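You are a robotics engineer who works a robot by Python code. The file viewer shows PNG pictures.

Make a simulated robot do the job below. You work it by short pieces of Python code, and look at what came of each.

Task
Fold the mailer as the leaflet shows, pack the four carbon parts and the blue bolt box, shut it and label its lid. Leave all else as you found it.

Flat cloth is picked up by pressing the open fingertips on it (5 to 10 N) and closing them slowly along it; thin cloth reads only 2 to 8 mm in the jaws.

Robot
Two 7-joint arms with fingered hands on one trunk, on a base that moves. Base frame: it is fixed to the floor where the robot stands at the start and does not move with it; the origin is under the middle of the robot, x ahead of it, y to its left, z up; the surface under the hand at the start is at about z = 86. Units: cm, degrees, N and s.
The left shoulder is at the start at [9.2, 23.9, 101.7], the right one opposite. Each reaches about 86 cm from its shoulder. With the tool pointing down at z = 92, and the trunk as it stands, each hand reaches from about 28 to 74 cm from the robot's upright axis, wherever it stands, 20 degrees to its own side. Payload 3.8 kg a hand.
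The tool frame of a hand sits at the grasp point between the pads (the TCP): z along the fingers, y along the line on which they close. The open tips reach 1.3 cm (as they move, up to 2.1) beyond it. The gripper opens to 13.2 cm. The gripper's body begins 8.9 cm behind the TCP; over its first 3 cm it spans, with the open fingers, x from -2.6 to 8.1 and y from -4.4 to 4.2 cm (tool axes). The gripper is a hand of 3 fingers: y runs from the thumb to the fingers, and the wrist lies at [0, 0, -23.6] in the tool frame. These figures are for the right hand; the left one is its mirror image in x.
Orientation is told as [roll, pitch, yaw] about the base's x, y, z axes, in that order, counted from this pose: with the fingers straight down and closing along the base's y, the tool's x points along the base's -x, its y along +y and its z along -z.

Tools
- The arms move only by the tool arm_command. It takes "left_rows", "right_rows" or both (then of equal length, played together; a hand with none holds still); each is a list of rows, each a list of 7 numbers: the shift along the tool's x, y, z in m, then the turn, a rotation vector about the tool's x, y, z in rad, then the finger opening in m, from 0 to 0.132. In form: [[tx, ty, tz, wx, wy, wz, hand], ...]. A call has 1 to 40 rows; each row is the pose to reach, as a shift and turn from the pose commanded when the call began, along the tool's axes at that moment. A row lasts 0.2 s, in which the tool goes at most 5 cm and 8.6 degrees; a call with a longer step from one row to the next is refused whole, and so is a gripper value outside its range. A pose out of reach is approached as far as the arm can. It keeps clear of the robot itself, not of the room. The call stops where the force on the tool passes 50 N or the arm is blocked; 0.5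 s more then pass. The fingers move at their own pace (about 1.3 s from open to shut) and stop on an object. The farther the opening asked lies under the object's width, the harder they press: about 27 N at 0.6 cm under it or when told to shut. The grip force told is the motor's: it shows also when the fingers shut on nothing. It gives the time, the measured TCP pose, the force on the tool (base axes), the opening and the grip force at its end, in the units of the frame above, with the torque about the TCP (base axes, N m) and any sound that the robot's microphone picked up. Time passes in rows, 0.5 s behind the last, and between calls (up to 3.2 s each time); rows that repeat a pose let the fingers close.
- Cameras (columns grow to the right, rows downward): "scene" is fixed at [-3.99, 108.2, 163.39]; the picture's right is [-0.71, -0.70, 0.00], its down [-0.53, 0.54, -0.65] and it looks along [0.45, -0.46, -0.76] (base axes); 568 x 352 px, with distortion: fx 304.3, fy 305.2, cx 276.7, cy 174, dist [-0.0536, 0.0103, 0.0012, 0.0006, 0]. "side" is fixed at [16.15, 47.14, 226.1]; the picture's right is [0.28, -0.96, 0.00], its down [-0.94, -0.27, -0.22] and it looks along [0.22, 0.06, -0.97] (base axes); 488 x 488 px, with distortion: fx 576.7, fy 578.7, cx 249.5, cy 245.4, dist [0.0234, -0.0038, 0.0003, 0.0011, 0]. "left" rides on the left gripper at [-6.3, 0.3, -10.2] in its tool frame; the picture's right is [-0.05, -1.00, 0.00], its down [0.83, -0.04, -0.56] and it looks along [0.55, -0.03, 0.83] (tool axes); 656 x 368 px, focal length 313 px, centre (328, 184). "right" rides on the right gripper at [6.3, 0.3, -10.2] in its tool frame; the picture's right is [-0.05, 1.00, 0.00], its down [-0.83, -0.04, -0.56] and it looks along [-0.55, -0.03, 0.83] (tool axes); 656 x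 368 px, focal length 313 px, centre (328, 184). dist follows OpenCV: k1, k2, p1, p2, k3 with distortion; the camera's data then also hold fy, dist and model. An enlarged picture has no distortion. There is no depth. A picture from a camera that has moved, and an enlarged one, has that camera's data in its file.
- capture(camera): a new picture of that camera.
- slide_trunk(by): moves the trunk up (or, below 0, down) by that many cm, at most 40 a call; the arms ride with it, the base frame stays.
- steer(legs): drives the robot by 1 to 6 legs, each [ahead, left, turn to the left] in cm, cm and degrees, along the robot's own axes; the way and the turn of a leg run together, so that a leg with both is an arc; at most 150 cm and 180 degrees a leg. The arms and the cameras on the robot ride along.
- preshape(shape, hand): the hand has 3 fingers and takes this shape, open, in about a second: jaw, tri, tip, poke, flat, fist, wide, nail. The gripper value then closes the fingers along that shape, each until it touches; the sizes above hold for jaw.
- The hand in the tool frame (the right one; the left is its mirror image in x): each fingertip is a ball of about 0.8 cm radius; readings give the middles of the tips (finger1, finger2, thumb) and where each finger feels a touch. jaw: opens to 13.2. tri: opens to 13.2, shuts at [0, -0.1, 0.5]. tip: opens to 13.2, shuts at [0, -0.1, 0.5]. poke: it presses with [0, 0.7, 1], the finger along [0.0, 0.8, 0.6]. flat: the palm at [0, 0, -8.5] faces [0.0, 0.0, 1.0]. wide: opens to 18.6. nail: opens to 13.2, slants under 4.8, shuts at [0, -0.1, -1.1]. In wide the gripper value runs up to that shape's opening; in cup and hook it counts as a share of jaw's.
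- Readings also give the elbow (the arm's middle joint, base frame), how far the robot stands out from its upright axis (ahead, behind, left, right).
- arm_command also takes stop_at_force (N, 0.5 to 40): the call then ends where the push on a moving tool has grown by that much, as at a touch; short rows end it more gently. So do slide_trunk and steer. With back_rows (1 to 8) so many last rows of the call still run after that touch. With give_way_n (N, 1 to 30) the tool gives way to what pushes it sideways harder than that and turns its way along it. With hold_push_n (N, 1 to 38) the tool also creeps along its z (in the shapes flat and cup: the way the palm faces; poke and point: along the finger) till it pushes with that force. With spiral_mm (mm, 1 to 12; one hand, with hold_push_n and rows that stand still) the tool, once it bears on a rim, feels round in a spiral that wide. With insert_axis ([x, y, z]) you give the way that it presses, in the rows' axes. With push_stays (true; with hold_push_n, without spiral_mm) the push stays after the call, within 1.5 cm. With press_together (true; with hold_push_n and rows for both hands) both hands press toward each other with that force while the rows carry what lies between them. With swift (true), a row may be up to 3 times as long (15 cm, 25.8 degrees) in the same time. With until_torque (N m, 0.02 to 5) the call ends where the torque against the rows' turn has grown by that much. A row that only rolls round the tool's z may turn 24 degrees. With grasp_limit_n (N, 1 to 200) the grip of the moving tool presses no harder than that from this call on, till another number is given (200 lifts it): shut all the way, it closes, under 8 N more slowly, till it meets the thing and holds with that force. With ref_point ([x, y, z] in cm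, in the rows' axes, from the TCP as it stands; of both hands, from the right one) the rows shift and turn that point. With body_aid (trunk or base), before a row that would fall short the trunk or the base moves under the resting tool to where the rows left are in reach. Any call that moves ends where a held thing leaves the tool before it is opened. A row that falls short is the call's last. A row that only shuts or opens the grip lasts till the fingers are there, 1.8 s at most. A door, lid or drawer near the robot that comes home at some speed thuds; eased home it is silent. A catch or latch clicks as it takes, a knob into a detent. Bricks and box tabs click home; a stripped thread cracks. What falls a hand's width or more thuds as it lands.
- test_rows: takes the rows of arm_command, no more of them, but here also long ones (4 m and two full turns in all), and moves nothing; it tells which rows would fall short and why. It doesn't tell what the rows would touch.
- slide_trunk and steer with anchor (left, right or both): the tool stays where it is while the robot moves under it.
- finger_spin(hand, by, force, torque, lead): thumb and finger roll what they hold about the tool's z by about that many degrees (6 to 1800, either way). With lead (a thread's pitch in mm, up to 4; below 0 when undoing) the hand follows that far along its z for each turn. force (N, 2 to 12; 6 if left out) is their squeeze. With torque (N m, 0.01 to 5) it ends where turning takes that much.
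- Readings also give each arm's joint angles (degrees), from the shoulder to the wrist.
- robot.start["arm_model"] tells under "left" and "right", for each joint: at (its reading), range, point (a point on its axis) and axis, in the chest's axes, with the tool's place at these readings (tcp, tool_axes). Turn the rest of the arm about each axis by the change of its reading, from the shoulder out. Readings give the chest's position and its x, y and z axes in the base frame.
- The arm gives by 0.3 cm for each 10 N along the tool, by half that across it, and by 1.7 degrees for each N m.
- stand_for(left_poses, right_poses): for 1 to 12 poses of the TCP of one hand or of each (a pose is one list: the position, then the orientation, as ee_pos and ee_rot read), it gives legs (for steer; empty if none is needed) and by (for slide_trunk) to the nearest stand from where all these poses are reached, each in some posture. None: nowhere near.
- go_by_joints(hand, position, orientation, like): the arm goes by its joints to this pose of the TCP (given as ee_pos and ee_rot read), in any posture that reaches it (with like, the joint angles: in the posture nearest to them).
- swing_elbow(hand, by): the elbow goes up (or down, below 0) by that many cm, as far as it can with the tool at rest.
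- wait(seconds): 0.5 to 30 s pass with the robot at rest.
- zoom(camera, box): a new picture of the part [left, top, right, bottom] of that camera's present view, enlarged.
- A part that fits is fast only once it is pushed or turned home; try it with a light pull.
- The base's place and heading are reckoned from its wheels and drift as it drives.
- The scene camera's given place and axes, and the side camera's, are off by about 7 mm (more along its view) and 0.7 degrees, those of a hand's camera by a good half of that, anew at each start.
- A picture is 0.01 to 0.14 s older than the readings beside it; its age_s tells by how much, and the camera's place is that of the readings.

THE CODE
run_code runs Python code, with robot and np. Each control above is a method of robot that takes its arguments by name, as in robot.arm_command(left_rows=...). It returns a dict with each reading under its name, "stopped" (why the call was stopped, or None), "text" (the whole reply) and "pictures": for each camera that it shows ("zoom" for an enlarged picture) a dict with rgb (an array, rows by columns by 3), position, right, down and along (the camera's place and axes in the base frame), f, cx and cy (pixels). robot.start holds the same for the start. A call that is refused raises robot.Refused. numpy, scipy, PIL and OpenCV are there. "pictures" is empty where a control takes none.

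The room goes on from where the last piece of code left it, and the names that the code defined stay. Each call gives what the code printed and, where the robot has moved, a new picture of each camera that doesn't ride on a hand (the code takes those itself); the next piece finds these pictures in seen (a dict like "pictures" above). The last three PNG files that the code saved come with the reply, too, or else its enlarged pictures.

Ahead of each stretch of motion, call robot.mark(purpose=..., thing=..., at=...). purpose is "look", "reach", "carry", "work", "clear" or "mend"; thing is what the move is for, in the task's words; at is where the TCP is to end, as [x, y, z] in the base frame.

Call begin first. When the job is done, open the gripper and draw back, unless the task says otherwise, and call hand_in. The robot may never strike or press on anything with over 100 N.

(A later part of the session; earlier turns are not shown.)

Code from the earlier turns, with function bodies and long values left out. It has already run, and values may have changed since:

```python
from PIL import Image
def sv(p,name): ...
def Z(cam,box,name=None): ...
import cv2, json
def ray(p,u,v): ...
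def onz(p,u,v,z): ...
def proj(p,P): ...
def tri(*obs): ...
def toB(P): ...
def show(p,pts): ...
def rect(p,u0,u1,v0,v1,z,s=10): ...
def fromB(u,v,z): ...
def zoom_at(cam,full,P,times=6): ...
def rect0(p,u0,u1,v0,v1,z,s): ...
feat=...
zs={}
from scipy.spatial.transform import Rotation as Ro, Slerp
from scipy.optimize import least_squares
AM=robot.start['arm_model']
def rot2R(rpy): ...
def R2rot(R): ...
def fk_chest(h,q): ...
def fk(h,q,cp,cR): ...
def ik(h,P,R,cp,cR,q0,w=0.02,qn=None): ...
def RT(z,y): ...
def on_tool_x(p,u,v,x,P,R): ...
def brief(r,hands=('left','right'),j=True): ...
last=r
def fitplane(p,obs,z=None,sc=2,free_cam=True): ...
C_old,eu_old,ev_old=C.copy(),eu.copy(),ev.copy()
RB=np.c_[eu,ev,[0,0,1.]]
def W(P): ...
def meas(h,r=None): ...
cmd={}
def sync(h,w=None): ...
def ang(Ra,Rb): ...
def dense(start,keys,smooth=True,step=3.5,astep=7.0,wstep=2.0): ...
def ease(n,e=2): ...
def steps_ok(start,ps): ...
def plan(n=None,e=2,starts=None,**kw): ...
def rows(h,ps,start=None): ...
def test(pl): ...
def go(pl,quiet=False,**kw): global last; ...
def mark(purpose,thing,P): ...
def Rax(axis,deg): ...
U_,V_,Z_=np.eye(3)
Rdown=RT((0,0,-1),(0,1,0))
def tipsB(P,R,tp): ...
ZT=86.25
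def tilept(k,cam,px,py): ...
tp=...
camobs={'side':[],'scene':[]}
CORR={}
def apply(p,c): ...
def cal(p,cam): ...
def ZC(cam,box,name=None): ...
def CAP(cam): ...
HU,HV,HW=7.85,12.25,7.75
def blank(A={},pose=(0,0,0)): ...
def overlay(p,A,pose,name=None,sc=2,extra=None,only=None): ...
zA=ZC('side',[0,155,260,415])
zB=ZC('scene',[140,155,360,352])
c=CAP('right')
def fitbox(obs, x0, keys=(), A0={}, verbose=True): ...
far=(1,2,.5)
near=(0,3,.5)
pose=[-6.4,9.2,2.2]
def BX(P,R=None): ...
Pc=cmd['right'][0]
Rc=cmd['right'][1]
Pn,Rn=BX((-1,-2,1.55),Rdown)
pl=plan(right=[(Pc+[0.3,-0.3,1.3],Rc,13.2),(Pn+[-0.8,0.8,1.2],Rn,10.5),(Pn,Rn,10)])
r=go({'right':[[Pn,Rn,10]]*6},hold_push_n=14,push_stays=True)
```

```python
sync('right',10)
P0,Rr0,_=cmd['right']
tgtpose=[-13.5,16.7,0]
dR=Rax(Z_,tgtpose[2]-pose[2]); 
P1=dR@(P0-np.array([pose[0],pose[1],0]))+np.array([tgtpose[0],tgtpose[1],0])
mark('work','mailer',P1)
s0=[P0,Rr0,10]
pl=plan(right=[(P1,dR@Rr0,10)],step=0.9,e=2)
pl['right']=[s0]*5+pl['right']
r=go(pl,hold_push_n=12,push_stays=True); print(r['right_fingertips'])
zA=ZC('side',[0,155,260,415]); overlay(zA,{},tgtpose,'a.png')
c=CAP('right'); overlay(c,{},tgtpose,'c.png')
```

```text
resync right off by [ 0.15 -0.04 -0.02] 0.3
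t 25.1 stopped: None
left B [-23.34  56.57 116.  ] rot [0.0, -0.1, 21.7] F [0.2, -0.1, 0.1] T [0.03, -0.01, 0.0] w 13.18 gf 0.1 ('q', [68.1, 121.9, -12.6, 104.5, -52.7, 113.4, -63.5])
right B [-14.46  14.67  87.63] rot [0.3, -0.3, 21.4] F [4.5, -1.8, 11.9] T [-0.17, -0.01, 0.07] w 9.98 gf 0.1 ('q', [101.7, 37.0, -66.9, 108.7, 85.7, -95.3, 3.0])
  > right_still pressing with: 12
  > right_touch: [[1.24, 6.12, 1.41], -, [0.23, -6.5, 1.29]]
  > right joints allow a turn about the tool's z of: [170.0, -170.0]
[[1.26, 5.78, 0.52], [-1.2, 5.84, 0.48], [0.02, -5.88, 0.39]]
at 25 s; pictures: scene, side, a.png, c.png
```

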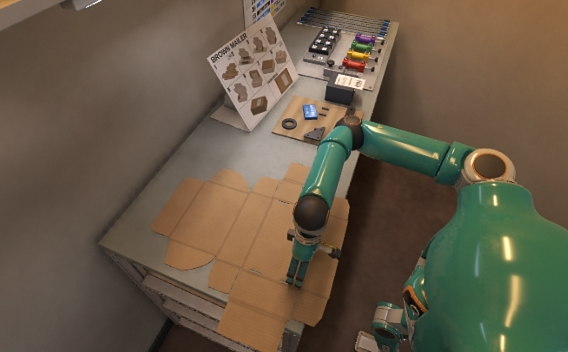

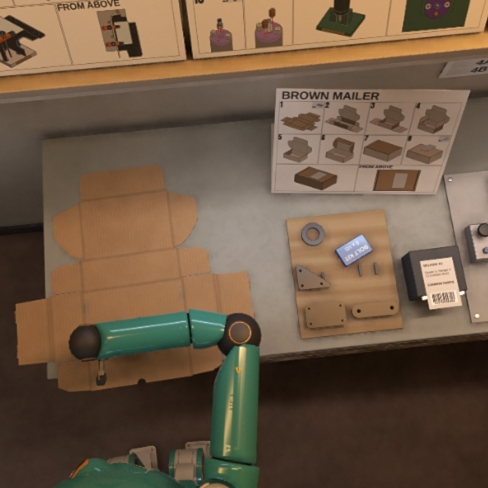

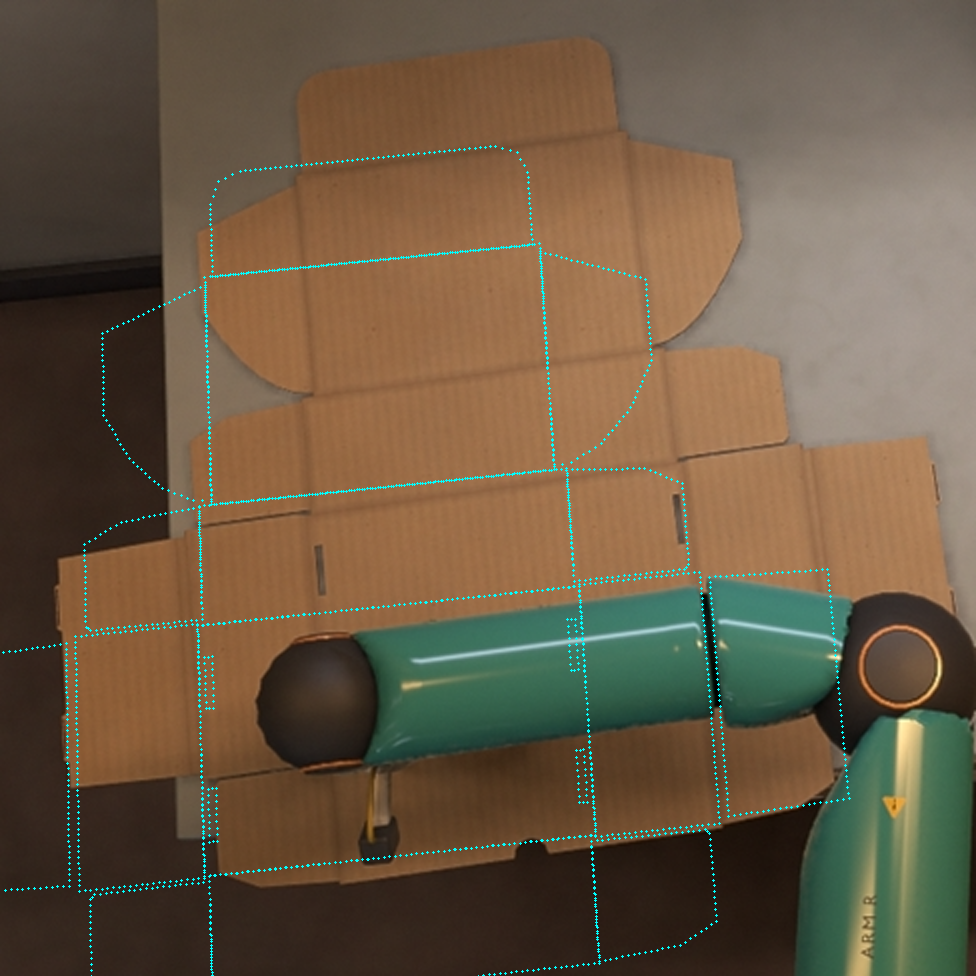

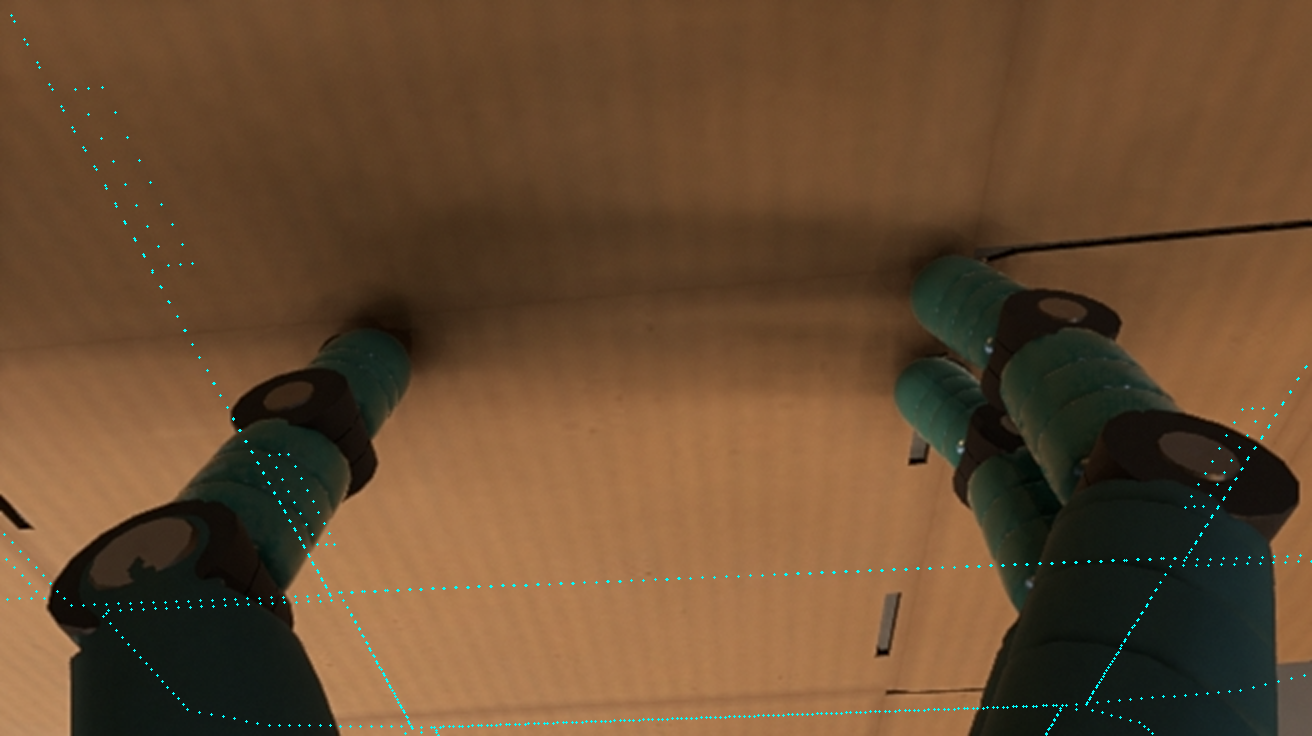

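```python
pose,_=fitbox([(zA,'slotL1',far,318,545,2),(zA,'slotL1',near,322,595,2),(zA,'slotR1',far,676,494,2),(zA,'slotR1',near,681,543,2),(zA,'inL',1,58,559,2),(zA,'inR',1,925,437,2),(zA,'lid',2,626,130,2),(zA,'inL',2,71,787,2)],pose)
def chestB(r=None):
    r=r or last
    return toB(np.array(r['chest position'])), RB.T@np.array(r['chest axes']).T
cpB,cRB=chestB(); print(cpB,cRB)
RLt=RT((0,-1,0),(0,0,-1))   # left, pointing inward, thumb on top
q0=np.array(last['left_joint angles'])
def simpath(h,ps,q,show=4):
    cpB,cRB=chestB(); rg=np.array(AM[h]['range'])
    for i,(P,R,w) in enumerate(ps):
        q,e=ik(h,P,R,cpB,cRB,q)
        if i%show==0 or i==len(ps)-1 or e>0.3: print(i,P.round(1),q.round(0),round(e,2),'elbow',fk(h,q,cpB,cRB)[2][3].round(0))
    return q
Pg=np.array([-8,46,89.])
qg,e=ik('left',Pg,RLt,cpB,cRB,np.array([40,40,-5,50,120,-95,80.])); print(qg,e)
for t in np.linspace(0,1,11):
    p,R,pts=fk('left',q0+(qg-q0)*t,cpB,cRB); print(p.round(0),pts[5].round(0),pts[3].round(0))
def backarc(th,r=4.6,v=16.0,pose_=(-13.5,16.7,0)):
    R=Rax(V_,-th); return [np.array([pose_[0]+HU,pose_[1]+v,ZT-0.08])+R@np.array([r,0,0]),R@RLt,0.5]
simpath('left',[backarc(t) for t in range(0,121,20)],qg,1)
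```

```text
pose [-6.6   9.2   2.26] {} res [0.2 0.1 0.9 0.8 0.7 1.  0.8 0.7]
[-52.38  14.07 110.9 ] [[ 0.92 -0.    0.39]
 [ 0.    1.   -0.  ]
 [-0.39  0.    0.92]]
[  38.82   51.51    4.31   63.23  136.68 -102.01   89.76] 0.0004369627510257169
[-23.  57. 116.] [-23.  57. 140.] [-48.  66. 126.]
[-17.  46. 118.] [-20.  59. 138.] [-45.  67. 124.]
[-12.  39. 126.] [-17.  61. 135.] [-43.  68. 121.]
[ -5.  41. 136.] [-14.  63. 131.] [-40.  68. 118.]
[  3.  51. 139.] [-12.  65. 127.] [-38.  69. 114.]
[ 11.  62. 133.] [ -9.  67. 122.] [-37.  68. 110.]
[ 16.  68. 119.] [ -8.  68. 116.] [-36.  68. 106.]
[ 15.  67. 102.] [ -7.  69. 110.] [-35.  67. 102.]
[10. 59. 91.] [ -6.  70. 103.] [-35.  65.  98.]
[ 1. 50. 87.] [-7. 70. 96.] [-36.  63.  95.]
[-8. 46. 89.] [-8. 70. 89.] [-37.  61.  91.]
0 [-1.1 32.7 86.2] [ 50.  38.  -2.  61. 125. -92.  90.] 0.0 elbow [-31.  54.  88.]
1 [-1.3 32.7 87.7] [ 49.  38.  -0.  64. 124. -91.  74.] 0.0 elbow [-31.  54.  88.]
2 [-2.1 32.7 89.1] [ 48.  38.   1.  69. 124. -90.  57.] 0.0 elbow [-32.  55.  88.]
3 [-3.4 32.7 90.2] [ 45.  39.   3.  74. 125. -89.  40.] 0.0 elbow [-33.  55.  88.]
4 [-4.9 32.7 90.7] [ 42.  39.   4.  79. 125. -88.  22.] 0.0 elbow [-35.  56.  87.]
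5 [-6.4 32.7 90.7] [ 39.  39.   5.  83. 125. -87.   3.] 0.0 elbow [-36.  56.  87.]
6 [-8.  32.7 90.2] [ 37.  39.   5.  86. 125. -86. -17.] 0.0 elbow [-38.  56.  86.]
at 25 s; pictures: none, as the robot has not moved
```

```python
def gbj(h,P,R,like=None):
    global last
    kw=dict(hand=h,position=[float(x) for x in W(P)],orientation=[float(x) for x in R2rot(RB@R)])
    if like is not None: kw['like']=[float(x) for x in like]
    last=robot.go_by_joints(**kw); sync(h); brief(last); return last
Pp,Rp=BX((0,26.3,-0.08),RLt); print(Pp)
Pg=Pp+np.array([-0.3,8,1.0])
qg,e=ik('left',Pg,Rp,cpB,cRB,qg)
mark('reach','mailer',Pp)
try:
    r=gbj('left',Pg,Rp,qg)
    cL=CAP('left'); overlay(cL,{},pose,'a.png')
except robot.Refused as ex: print('refused',ex)
```

```text
[-7.63 35.48 86.17]
t 31.6 stopped: None
left B [-7.93 43.41 87.1 ] rot [-90.2, 0.1, 24.0] F [0.5, -0.4, -0.6] T [-0.02, -0.01, 0.04] w 13.18 gf 0.0 ('q', [35.8, 48.6, 4.5, 68.4, 134.9, -96.3, 89.8])
right B [-14.53  14.77  87.65] rot [0.3, -0.2, 21.3] F [2.7, -1.5, 13.7] T [-0.22, 0.01, 0.1] w 9.96 gf 0.1 ('q', [101.7, 36.9, -66.9, 108.7, 85.7, -95.3, 3.2])
  > right_still pressing with: 12
  > right_touch: [[1.29, 6.19, 1.32], -, [0.05, -6.51, 1.32]]
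at 32 s; pictures: scene, side, a.png
```

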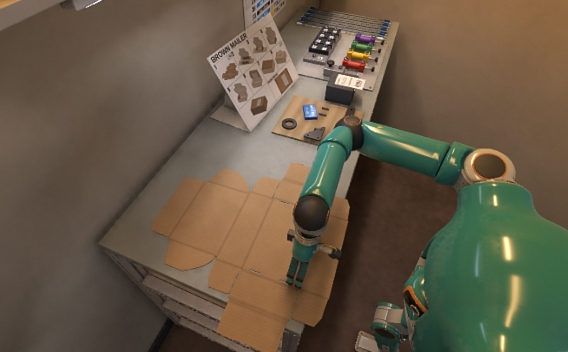

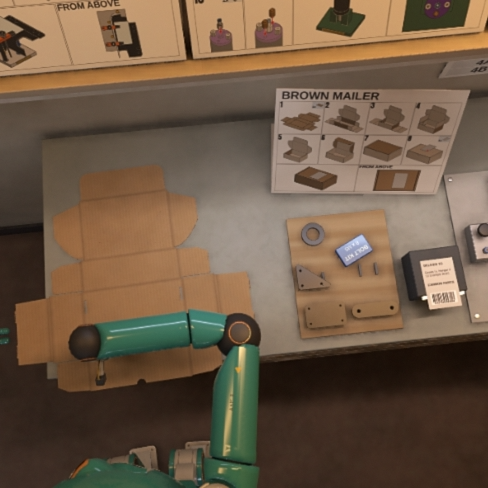

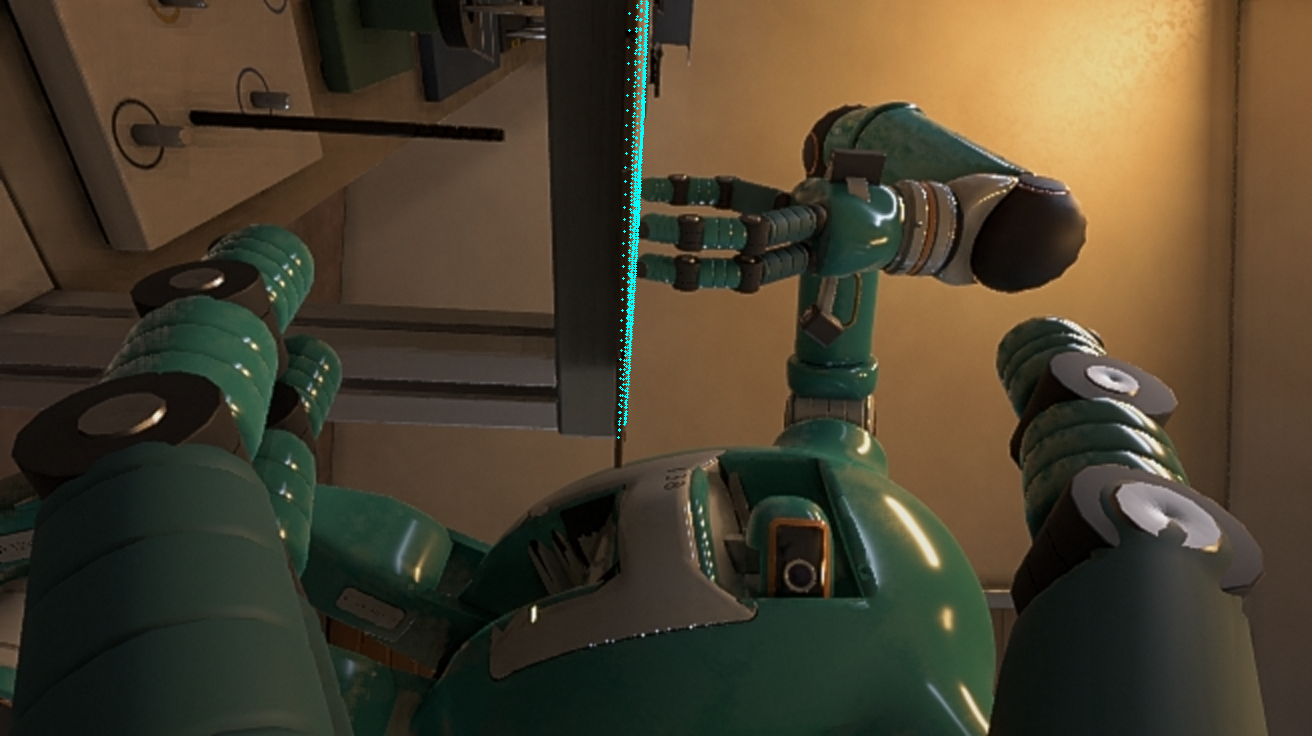

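```python
z=Z('left',[200,0,440,250]); overlay(z,{},pose,'a.png',only=['inL']); print(toB(z['position']))
z=Z('left',[300,60,420,170]); sv(z,'b.png')
```

```text
[-1.96 53.96 86.77]
at 32 s; pictures: a.png, b.png
```

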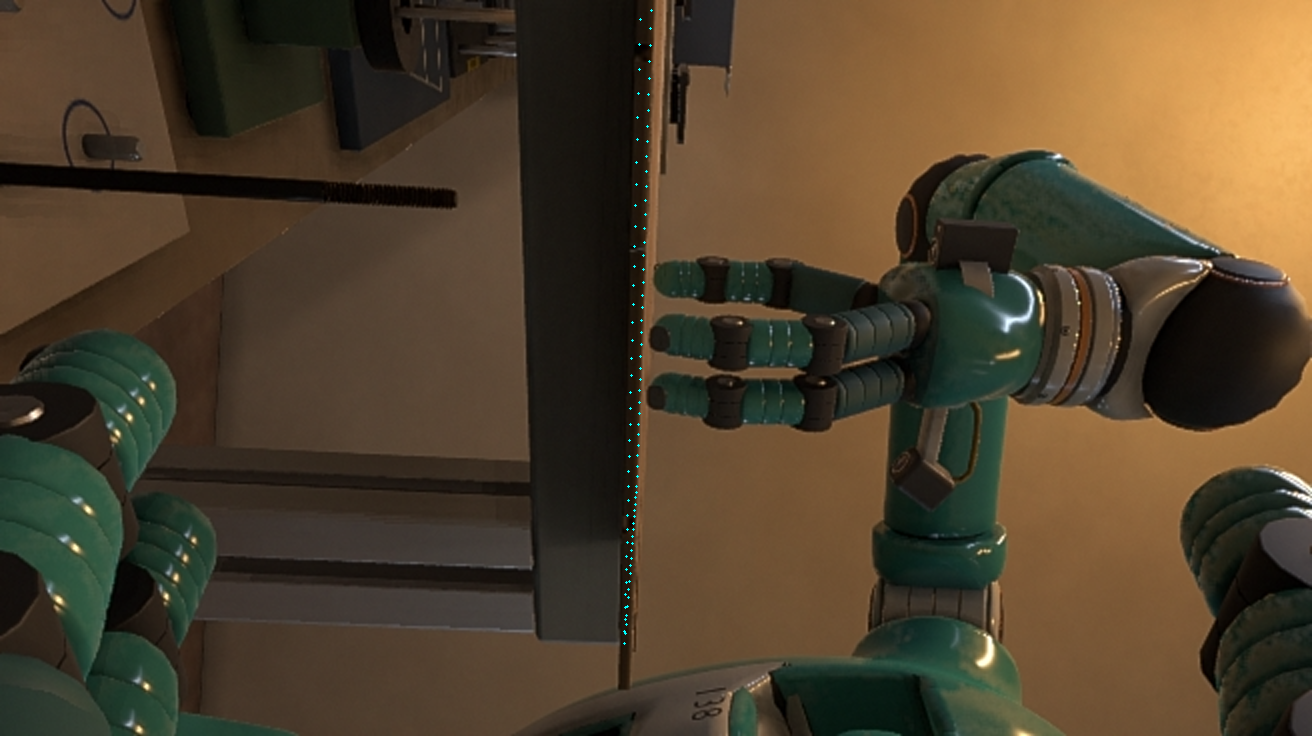

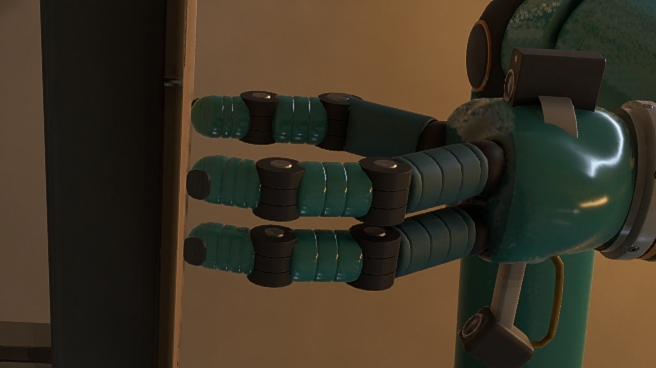

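```python
pl=plan(left=[(Pp+[0,3,0.15],Rp,4),(Pp,Rp,2.0)],wstep=2.2)
r=go(pl,quiet=True)
Pr=np.array([-14.3,14.7,88.9])
sync('right',10); 
r=go({'left':[[Pp,Rp,0]]*4,'right':[[cmd['right'][0]+(Pr-cmd['right'][0])*t,Rdown,10] for t in (0.3,0.7,1,1)]},grasp_limit_n=20)
print(r['left_fingertips'])
```

```text
t 35.6 stopped: None
left B [-7.54 35.51 86.24] rot [-90.0, 0.1, 23.9] F [0.9, 0.4, 0.3] T [0.0, -0.01, 0.02] w 0.0 gf 19.5 ('q', [34.7, 42.8, 1.0, 79.1, 130.5, -85.9, 93.0])
right B [-14.32  14.83  88.29] rot [0.4, 0.1, 21.8] F [0.2, -0.5, -0.5] T [0.04, 0.0, -0.04] w 10.0 gf 0.1 ('q', [102.3, 37.0, -66.3, 108.2, 86.9, -95.9, 2.3])
  > left_touch: [[-1.13, 0.06, 0.46], [1.21, -0.11, 0.45], [0.07, -0.2, 0.4]]
  > left joints allow a turn about the tool's z of: [270.0, -100.0]
  > right joints allow a turn about the tool's z of: [170.0, -170.0]
[[-1.15, 0.62, 0.51], [1.19, 0.65, 0.59], [0.0, -1.0, 0.41]]
at 36 s; pictures: scene, side
```

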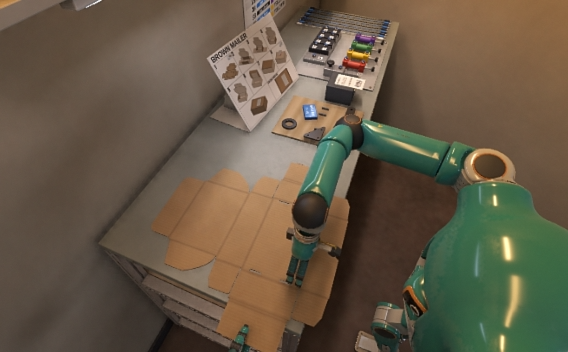

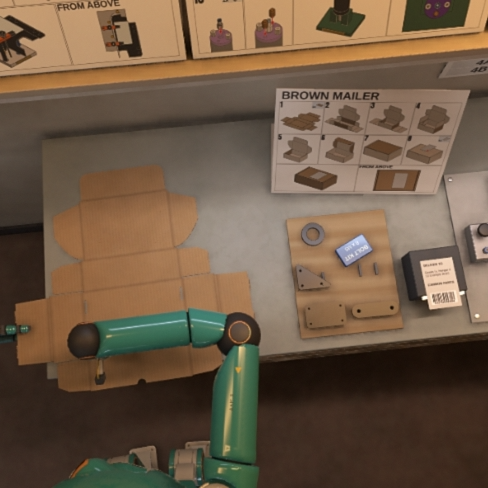

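```python
sync('right',10)
old=list(pose); pose=[-13.5,17.0,0]
P1,R1=BX((0,26.3,-0.05),RLt)
Rhold=Rax(U_,1.0)@Rax(V_,-22)@Rdown
Ph=BX((-0.5,-1.5,2.3))
mark('carry','mailer',P1)
pl=plan(left=[(P1,R1,0)],right=[(Ph,Rhold,10)],step=1.3,e=3); test(pl)
r=go(pl)
zA=ZC('side',[0,175,240,415]); overlay(zA,{},pose,'a.png')
c=CAP('right'); overlay(c,{},pose,'c.png')
```

```text
11 rows: every row is in reach
left fingertips at the last pose, as now bent (base frame): [[6.6, 106.9, 85.7], [4.4, 106.0, 85.7], [5.4, 106.5, 87.3]]
right fingertips at the last pose, as now bent (base frame): [[12.2, 85.6, 87.7], [14.3, 86.5, 88.6], [17.4, 75.2, 88.1]]
t 38.2 stopped: None
left B [-13.47  43.39  86.05] rot [-89.7, 0.2, 21.7] F [0.1, -0.1, 0.5] T [0.0, 0.03, 0.07] w 0.04 gf 20.1 ('q', [25.8, 48.8, 7.7, 78.6, 136.2, -96.0, 89.9])
right B [-14.08  15.32  88.71] rot [1.0, -22.0, 21.2] F [0.5, -0.1, 0.7] T [-0.03, 0.01, 0.01] w 10.0 gf 0.1 ('q', [105.1, 35.9, -72.3, 123.0, 66.4, -97.8, 18.0])
  > left_touch: [[-1.21, -0.01, 0.51], [1.2, 0.03, 0.55], [-0.02, -0.3, 0.33]]
  > left joints allow a turn about the tool's z of: [270.0, -100.0]
  > right joints allow a turn about the tool's z of: [160.0, -200.0]
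at 38 s; pictures: scene, side, a.png, c.png
```

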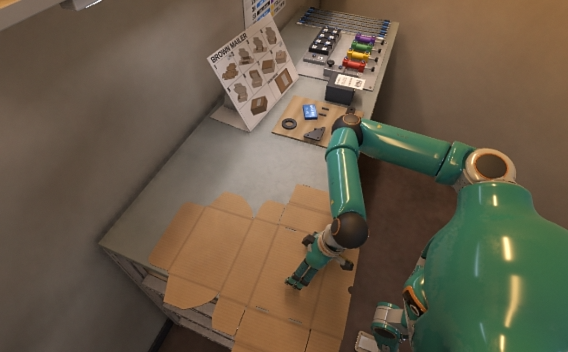

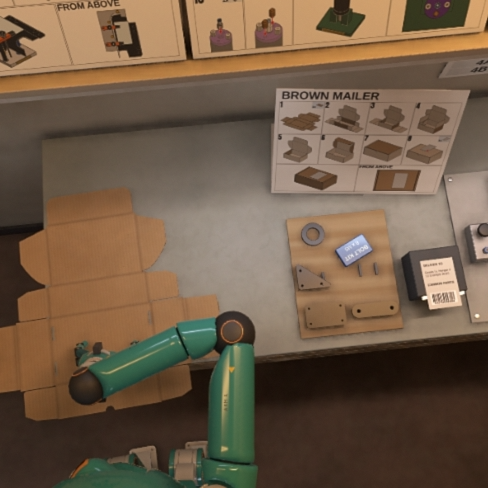

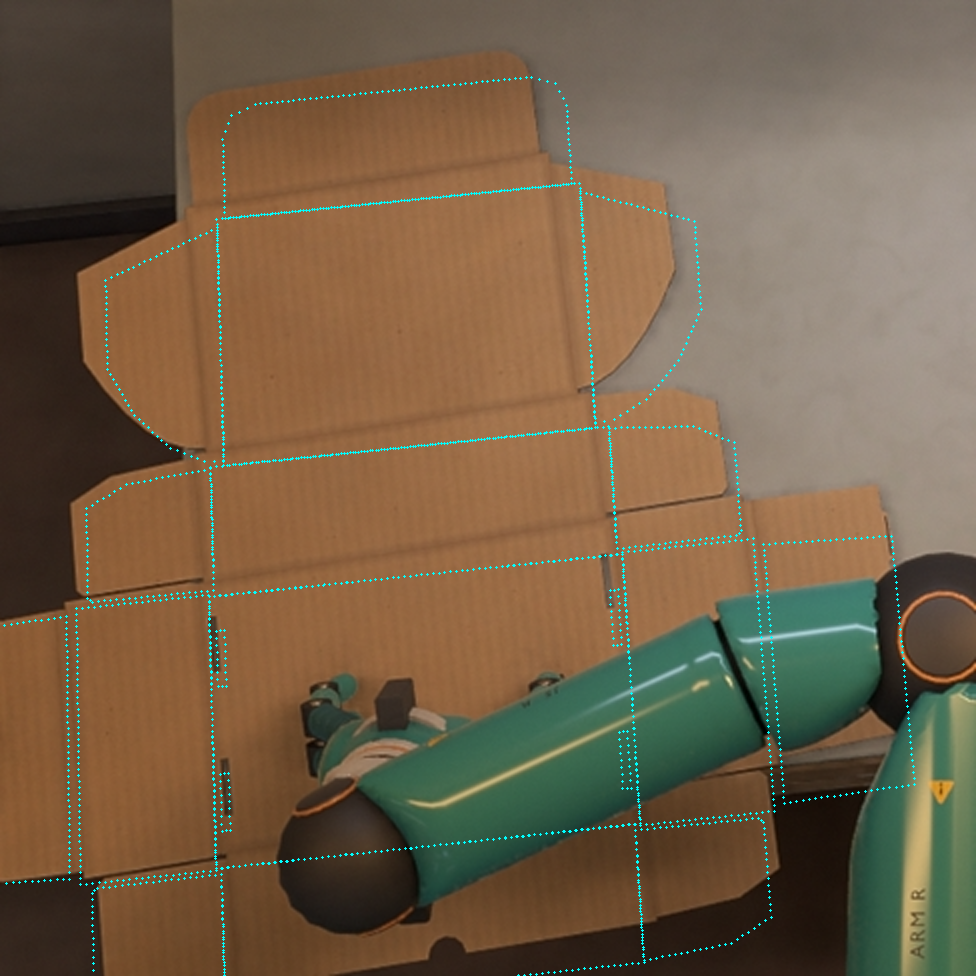

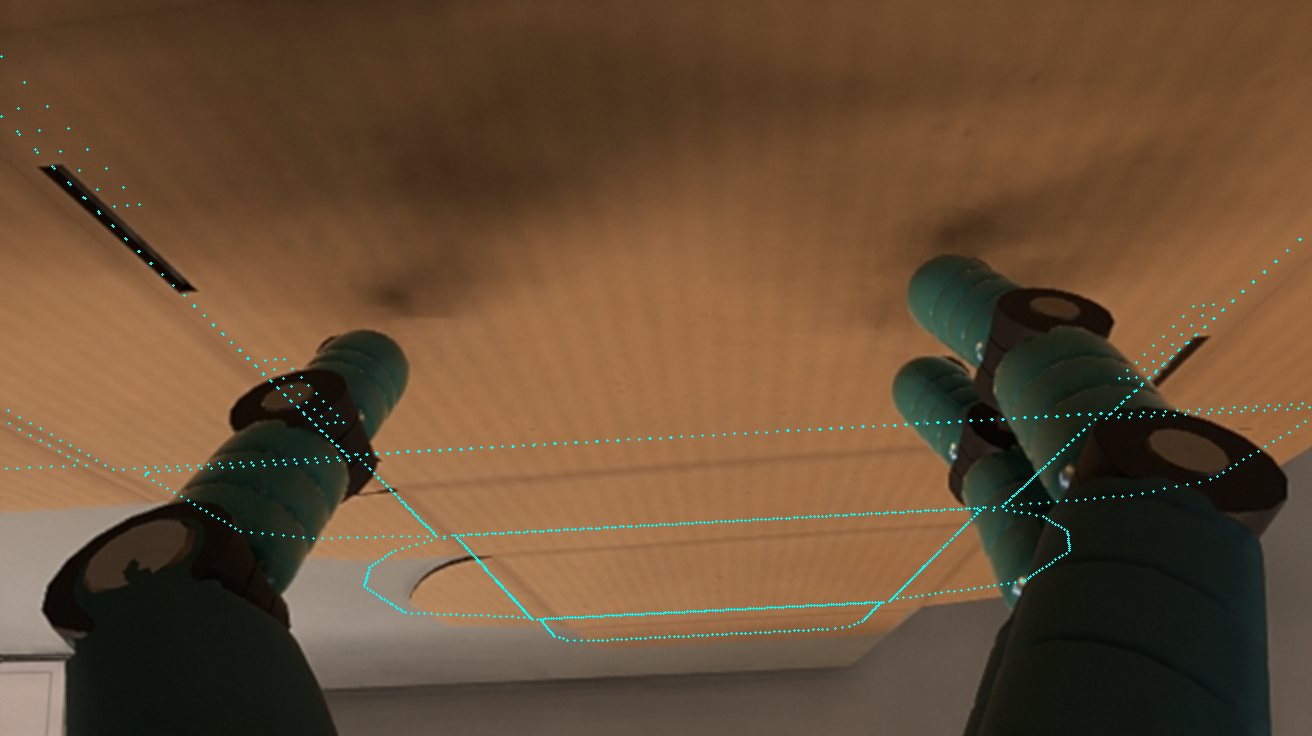

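```python
poseS,_=fitbox([(zA,'slotL1',far,212,618,2),(zA,'slotL1',near,217,672,2),(zA,'slotR1',far,605,554,2),(zA,'slotR1',near,611,607,2),(zA,'slotL-1',far,225,759,2),(zA,'slotL-1',near,229,815,2),(zA,'inR',1,878,486,2),(zA,'lid',2,548,152,2),(zA,'wingL',5,77,274,2),(zA,'backL',3,71,503,2)],pose)
poseR,_=fitbox([(c,'slotR-1',near,50,166,2),(c,'slotR-1',far,187,291,2),(c,'slotL-1',near,1201,338,2),(c,'wingR',0,490,556,2)],poseS)
pose=[poseS[0]+0.1,poseS[1]+0.1,poseS[2]]
mark('work','mailer',BX((-1.5,-1.5,1.6)))
Pn=BX((-1.3,-1.6,1.75))
pl={'right':[[cmd['right'][0]+(Pn-cmd['right'][0])*t,Rhold,10] for t in (0.5,1,1,1,1,1)]}
ia=[float(x) for x in Rhold.T@np.array([0,0,-1.])]
r=go(pl,hold_push_n=12,insert_axis=ia,push_stays=True)
```

```text
pose [-11.98  17.1    3.21] {} res [ 1.8  0.7  1.3  1.5 55.6 57.3  1.1  1.2  1.6  0.7]
pose [-8.43 16.92  0.05] {} res [295.3  18.7  32.4  16.4]
  resync right off by [-0.25 -0.02 -0.03] 1.2
t 39.6 stopped: None
left B [-13.49  43.37  86.03] rot [-89.7, 0.2, 21.7] F [1.7, 1.1, -0.2] T [0.02, 0.01, 0.06] w 0.04 gf 19.8 ('q', [25.9, 48.8, 7.6, 78.4, 136.1, -96.0, 89.8])
right B [-13.34  15.51  87.97] rot [2.2, -21.7, 21.3] F [-3.3, -3.0, 12.9] T [0.15, 0.26, 0.13] w 10.02 gf 0.1 ('q', [103.9, 36.5, -72.6, 122.1, 65.0, -95.8, 16.2])
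  > left_mean force: [1.47, 2.21, -0.11]
  > left_touch: [[-1.3, 0.06, 0.55], [1.19, -0.01, 0.53], [-0.04, -0.33, 0.26]]
  > right_mean force: [-3.72, -3.99, 13.58]
  > right_still pressing with: 12
  > right_touch: [[1.58, 6.24, 1.26], -, [0.5, -6.56, 1.28]]
  > right joints allow a turn about the tool's z of: [160.0, -200.0]
at 40 s; pictures: scene, side
```

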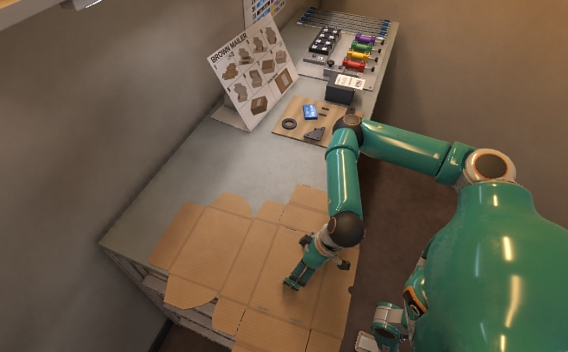

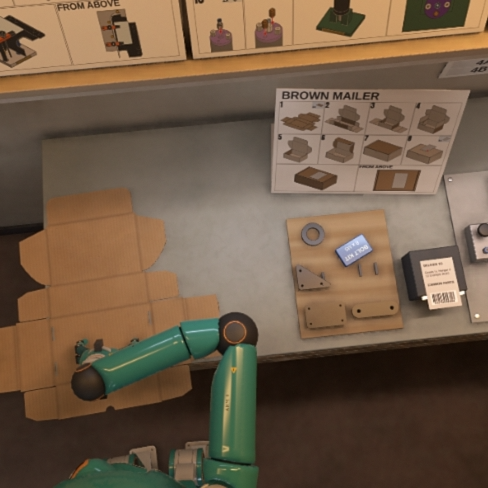

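```python
def fork(su,th,r=5.2,v=16.2,w=0.5,off=0.0):
    Rr=Rax(V_,-su*th); Rb=RLt if su>0 else RT((0,-1,0),(0,0,1))
    P,R=BX(np.array([su*HU,v,-0.08])+Rr@np.array([su*r,0,off]),Rr@Rb); return [P,R,w]
cmd['left'][2]=0
a=BX((0,26.3,-0.1),RLt); 
P0,R0_,_=cmd['left']
mark('reach','mailer back wall',fork(1,0)[0])
pl=plan(left=[(BX((1.0,31,-0.08)),a[1],2.5),(BX((10.0,31,-0.08)),a[1],2.5),fork(1,0,v=27,w=2.5),fork(1,0,v=21.5,w=2.2)],step=3.0)
pl['left']=[[P0,R0_,1.5]]+pl['left']
test(pl)
r=go(pl,grasp_limit_n=6)
cL=CAP('left'); overlay(cL,{},pose,'a.png')
zA=ZC('side',[0,255,110,365]); overlay(zA,{},pose,'b.png')
zB=ZC('scene',[160,250,320,350]); overlay(zB,{},pose,'c.png')
```

```text
12 rows: every row is in reach
left fingertips at the last pose, as now bent (base frame): [[20.5, 108.3, 85.7], [18.4, 107.3, 85.7], [19.4, 107.9, 87.1]]
t 44.1 stopped: None
left B [ 0.06 39.47 86.34] rot [-89.5, -0.3, 24.7] F [0.5, 1.4, 0.1] T [0.02, -0.02, 0.0] w 2.25 gf 0.0 ('q', [52.3, 42.5, -0.2, 50.4, 126.8, -97.4, 86.2])
right B [-13.23  15.42  87.79] rot [2.3, -21.9, 21.3] F [-2.7, -2.8, 13.5] T [0.44, 0.37, 0.24] w 10.19 gf 0.0 ('q', [103.8, 36.6, -72.5, 122.1, 64.8, -95.7, 16.1])
  > right_still pressing with: 12
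  > right_touch: [[1.59, 6.31, 1.49], -, [0.49, -6.63, 1.34]]
  > left joints allow a turn about the tool's z of: [260.0, -90.0]
at 44 s; pictures: scene, side, a.png, b.png, c.png
```

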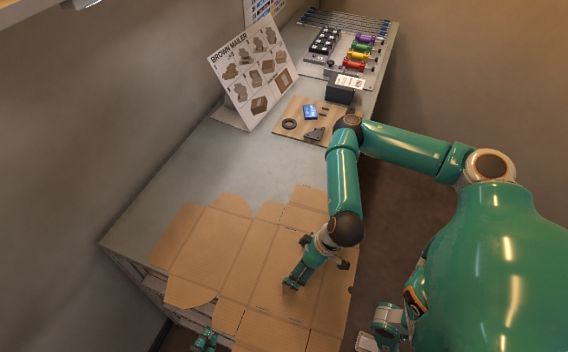

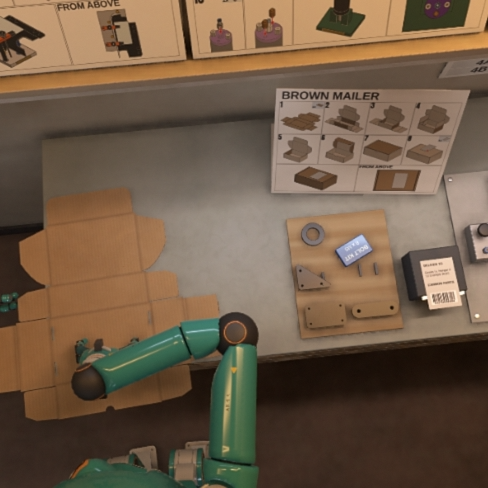

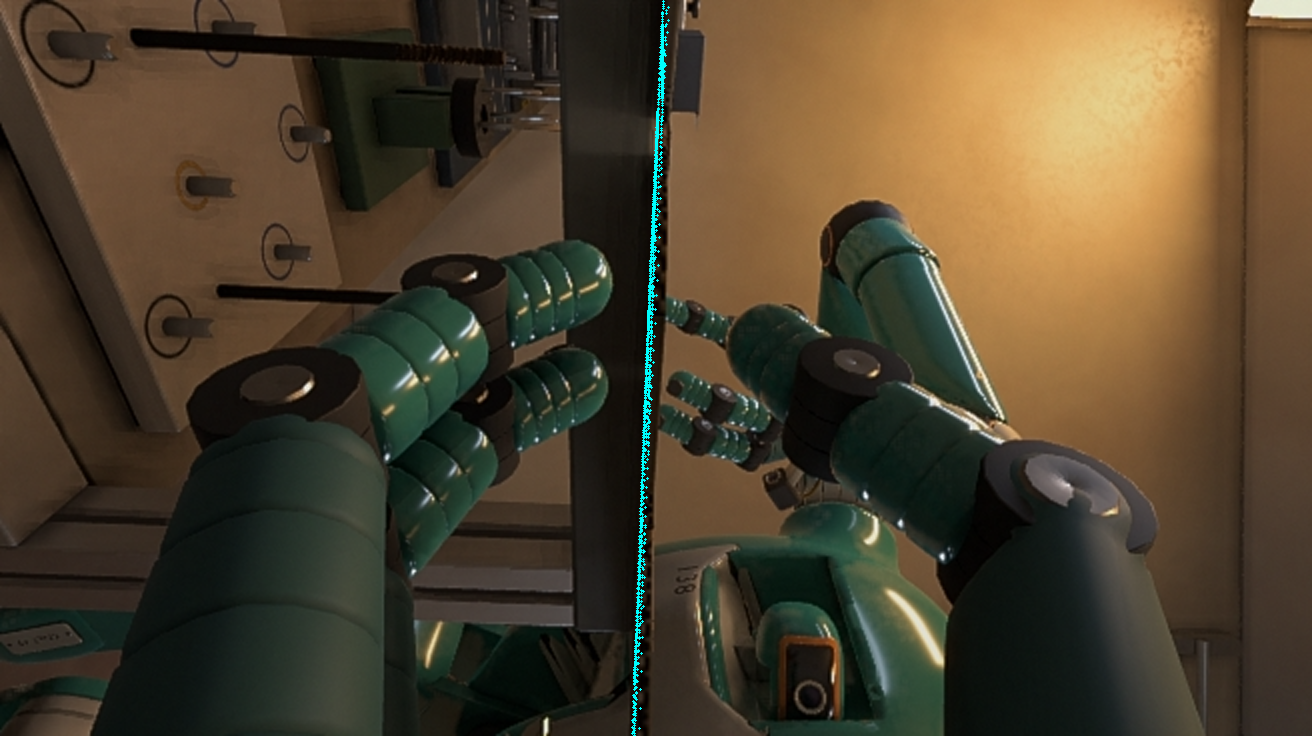

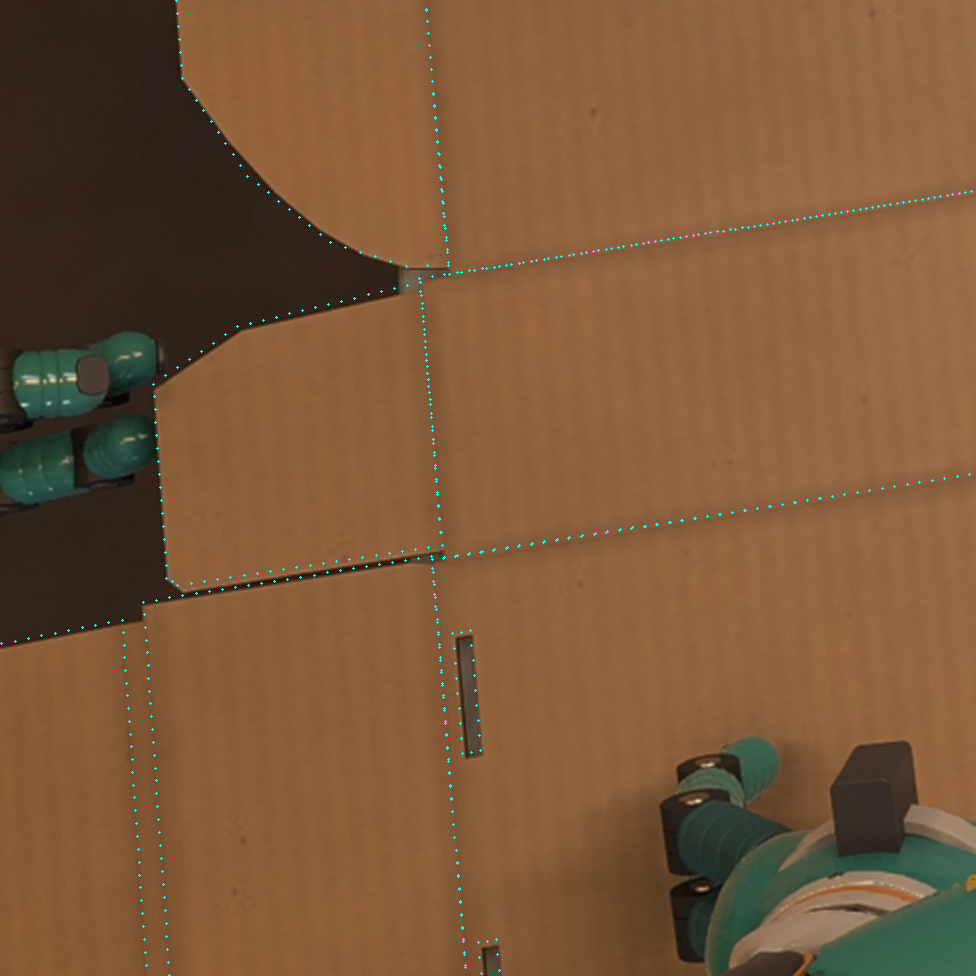

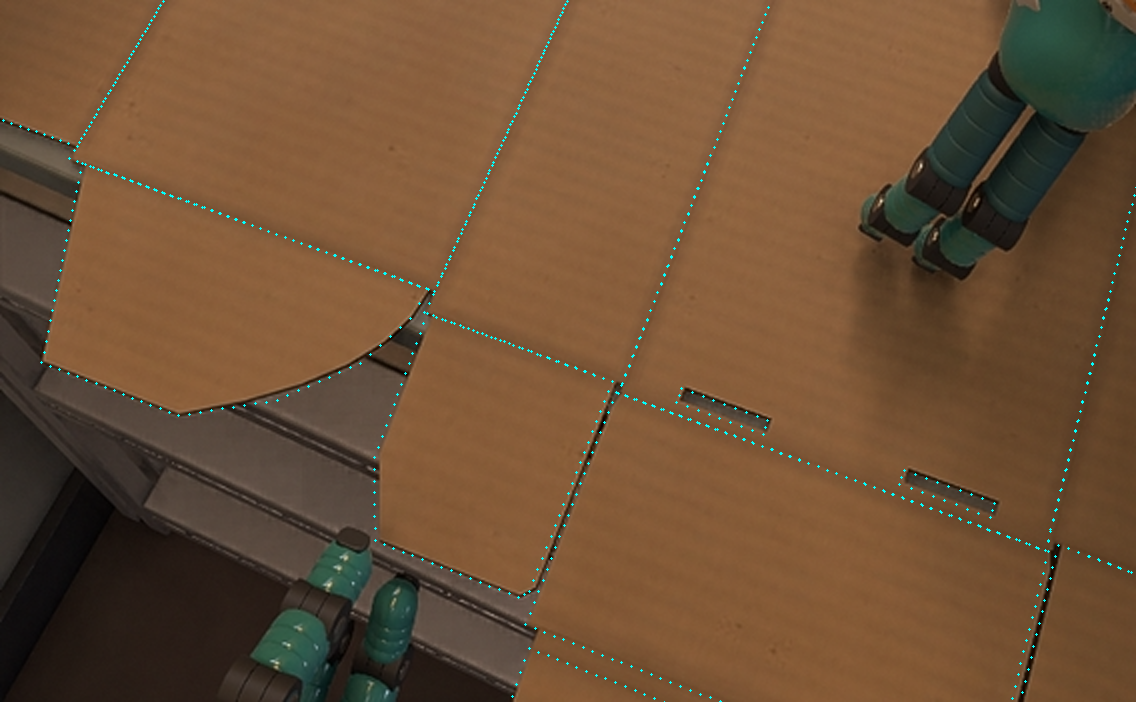

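```python
pose[0]-=0.1
r=go(plan(left=[fork(1,0,v=16.5,w=1.6),fork(1,0,v=14.8,w=0.5)],step=2.0),quiet=True)
mark('work','mailer back wall',fork(1,110,v=14.8)[0])
pl=plan(left=[fork(1,t,v=14.8) for t in np.linspace(0,110,23)[1:]],astep=5.5,e=3); test(pl)
r=go(pl); print(r['left_fingertips'])
zB=ZC('scene',[150,130,370,352]); overlay(zB,{'back':108},pose,'a.png')
cL=CAP('left'); overlay(cL,{'back':108},pose,'b.png')
```

```text
24 rows: every row is in reach
left fingertips at the last pose, as now bent (base frame): [[16.3, 98.9, 92.6], [17.1, 99.3, 90.3], [14.9, 98.5, 90.7]]
t 51.1 stopped: None
left B [-6.64 32.5  91.47] rot [90.5, -69.5, -155.6] F [0.5, 1.2, 4.2] T [-0.08, 0.07, 0.03] w 0.44 gf 0.0 ('q', [38.4, 30.1, 15.7, 88.4, 115.0, -91.1, -0.6])
right B [-13.37  15.6   87.92] rot [2.4, -21.8, 21.2] F [-3.6, -1.4, 10.6] T [0.51, 0.38, 0.2] w 10.06 gf 0.1 ('q', [103.7, 36.5, -72.5, 121.9, 64.7, -95.5, 16.1])
  > left_touch: [[-1.33, 0.38, 0.68], -, [0.22, -0.51, 0.19]]
  > right_still pressing with: 12
  > right_touch: [[1.57, 6.2, 1.35], -, [0.43, -6.44, 1.29]]
  > left joints allow a turn about the tool's z of: [170.0, -200.0]
[[-1.21, 0.96, 0.48], [1.24, 1.11, 0.55], [-0.03, -1.08, 0.39]]
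at 51 s; pictures: scene, side, a.png, b.png
```

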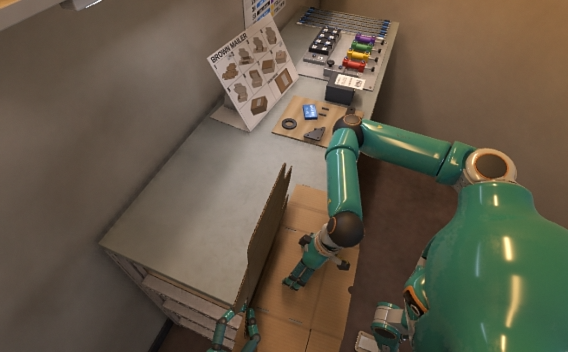

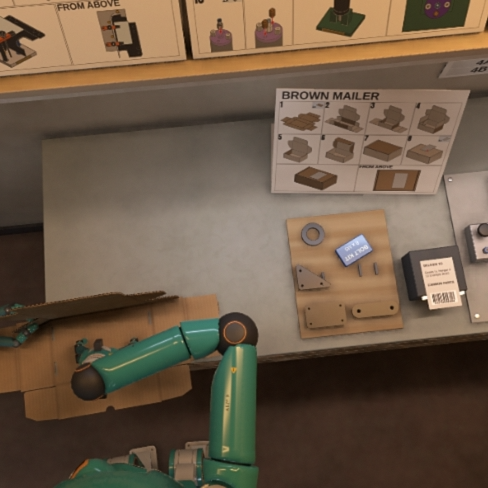

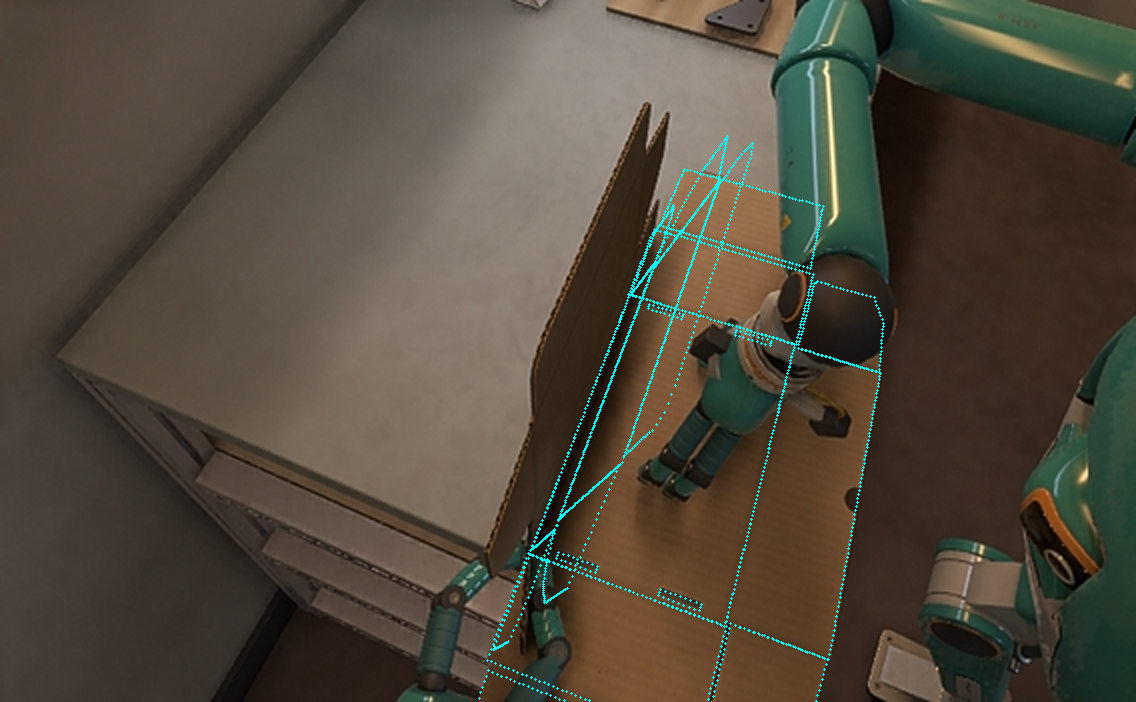

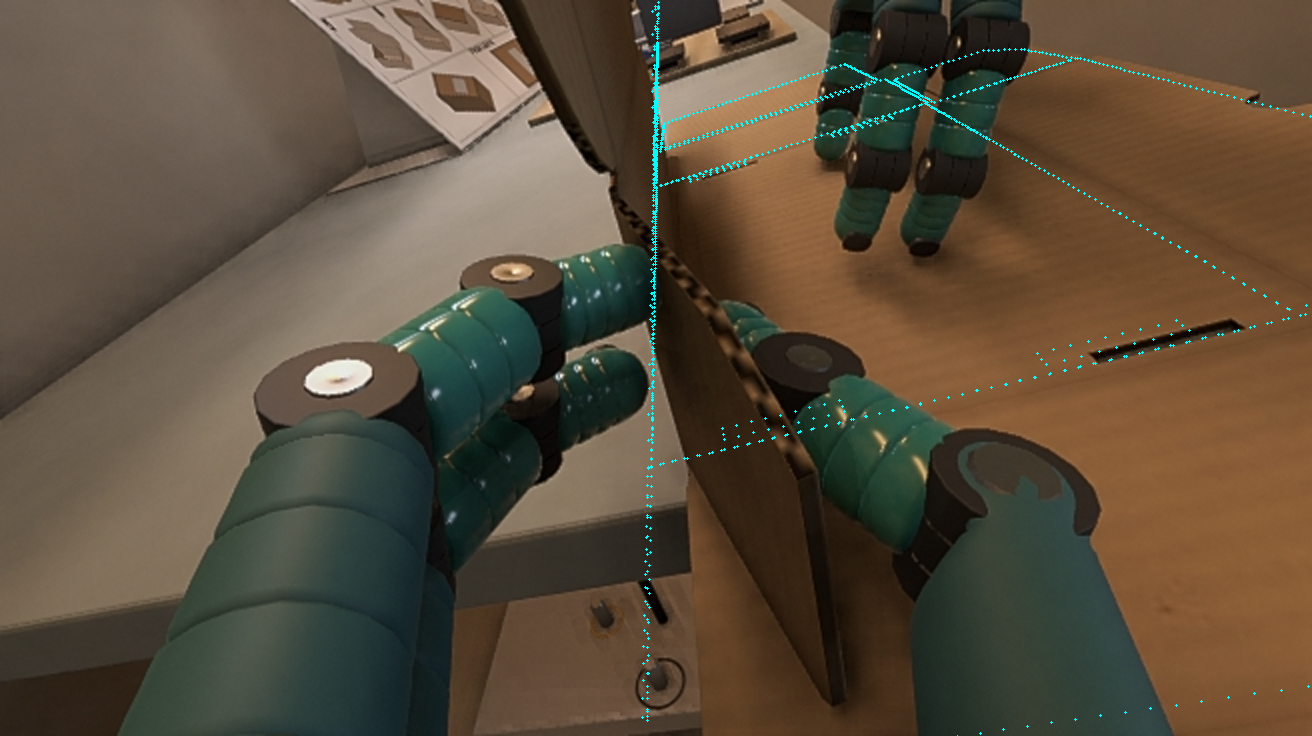

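```python
zA=ZC('side',[0,240,220,460]); overlay(zA,{'back':100,'lid':-3,'backL':17},pose,'a.png')
overlay(zB,{'back':100,'lid':-3,'backL':17},pose,'b.png')
c=CAP('right'); overlay(c,{'back':100,'lid':-3,'backL':17},pose,'c.png')
print(last['left_force'],last['left_torque'])
```

```text
[0.5, 1.2, 4.2] [-0.08, 0.07, 0.03]
at 51 s; pictures: a.png, b.png, c.png
```

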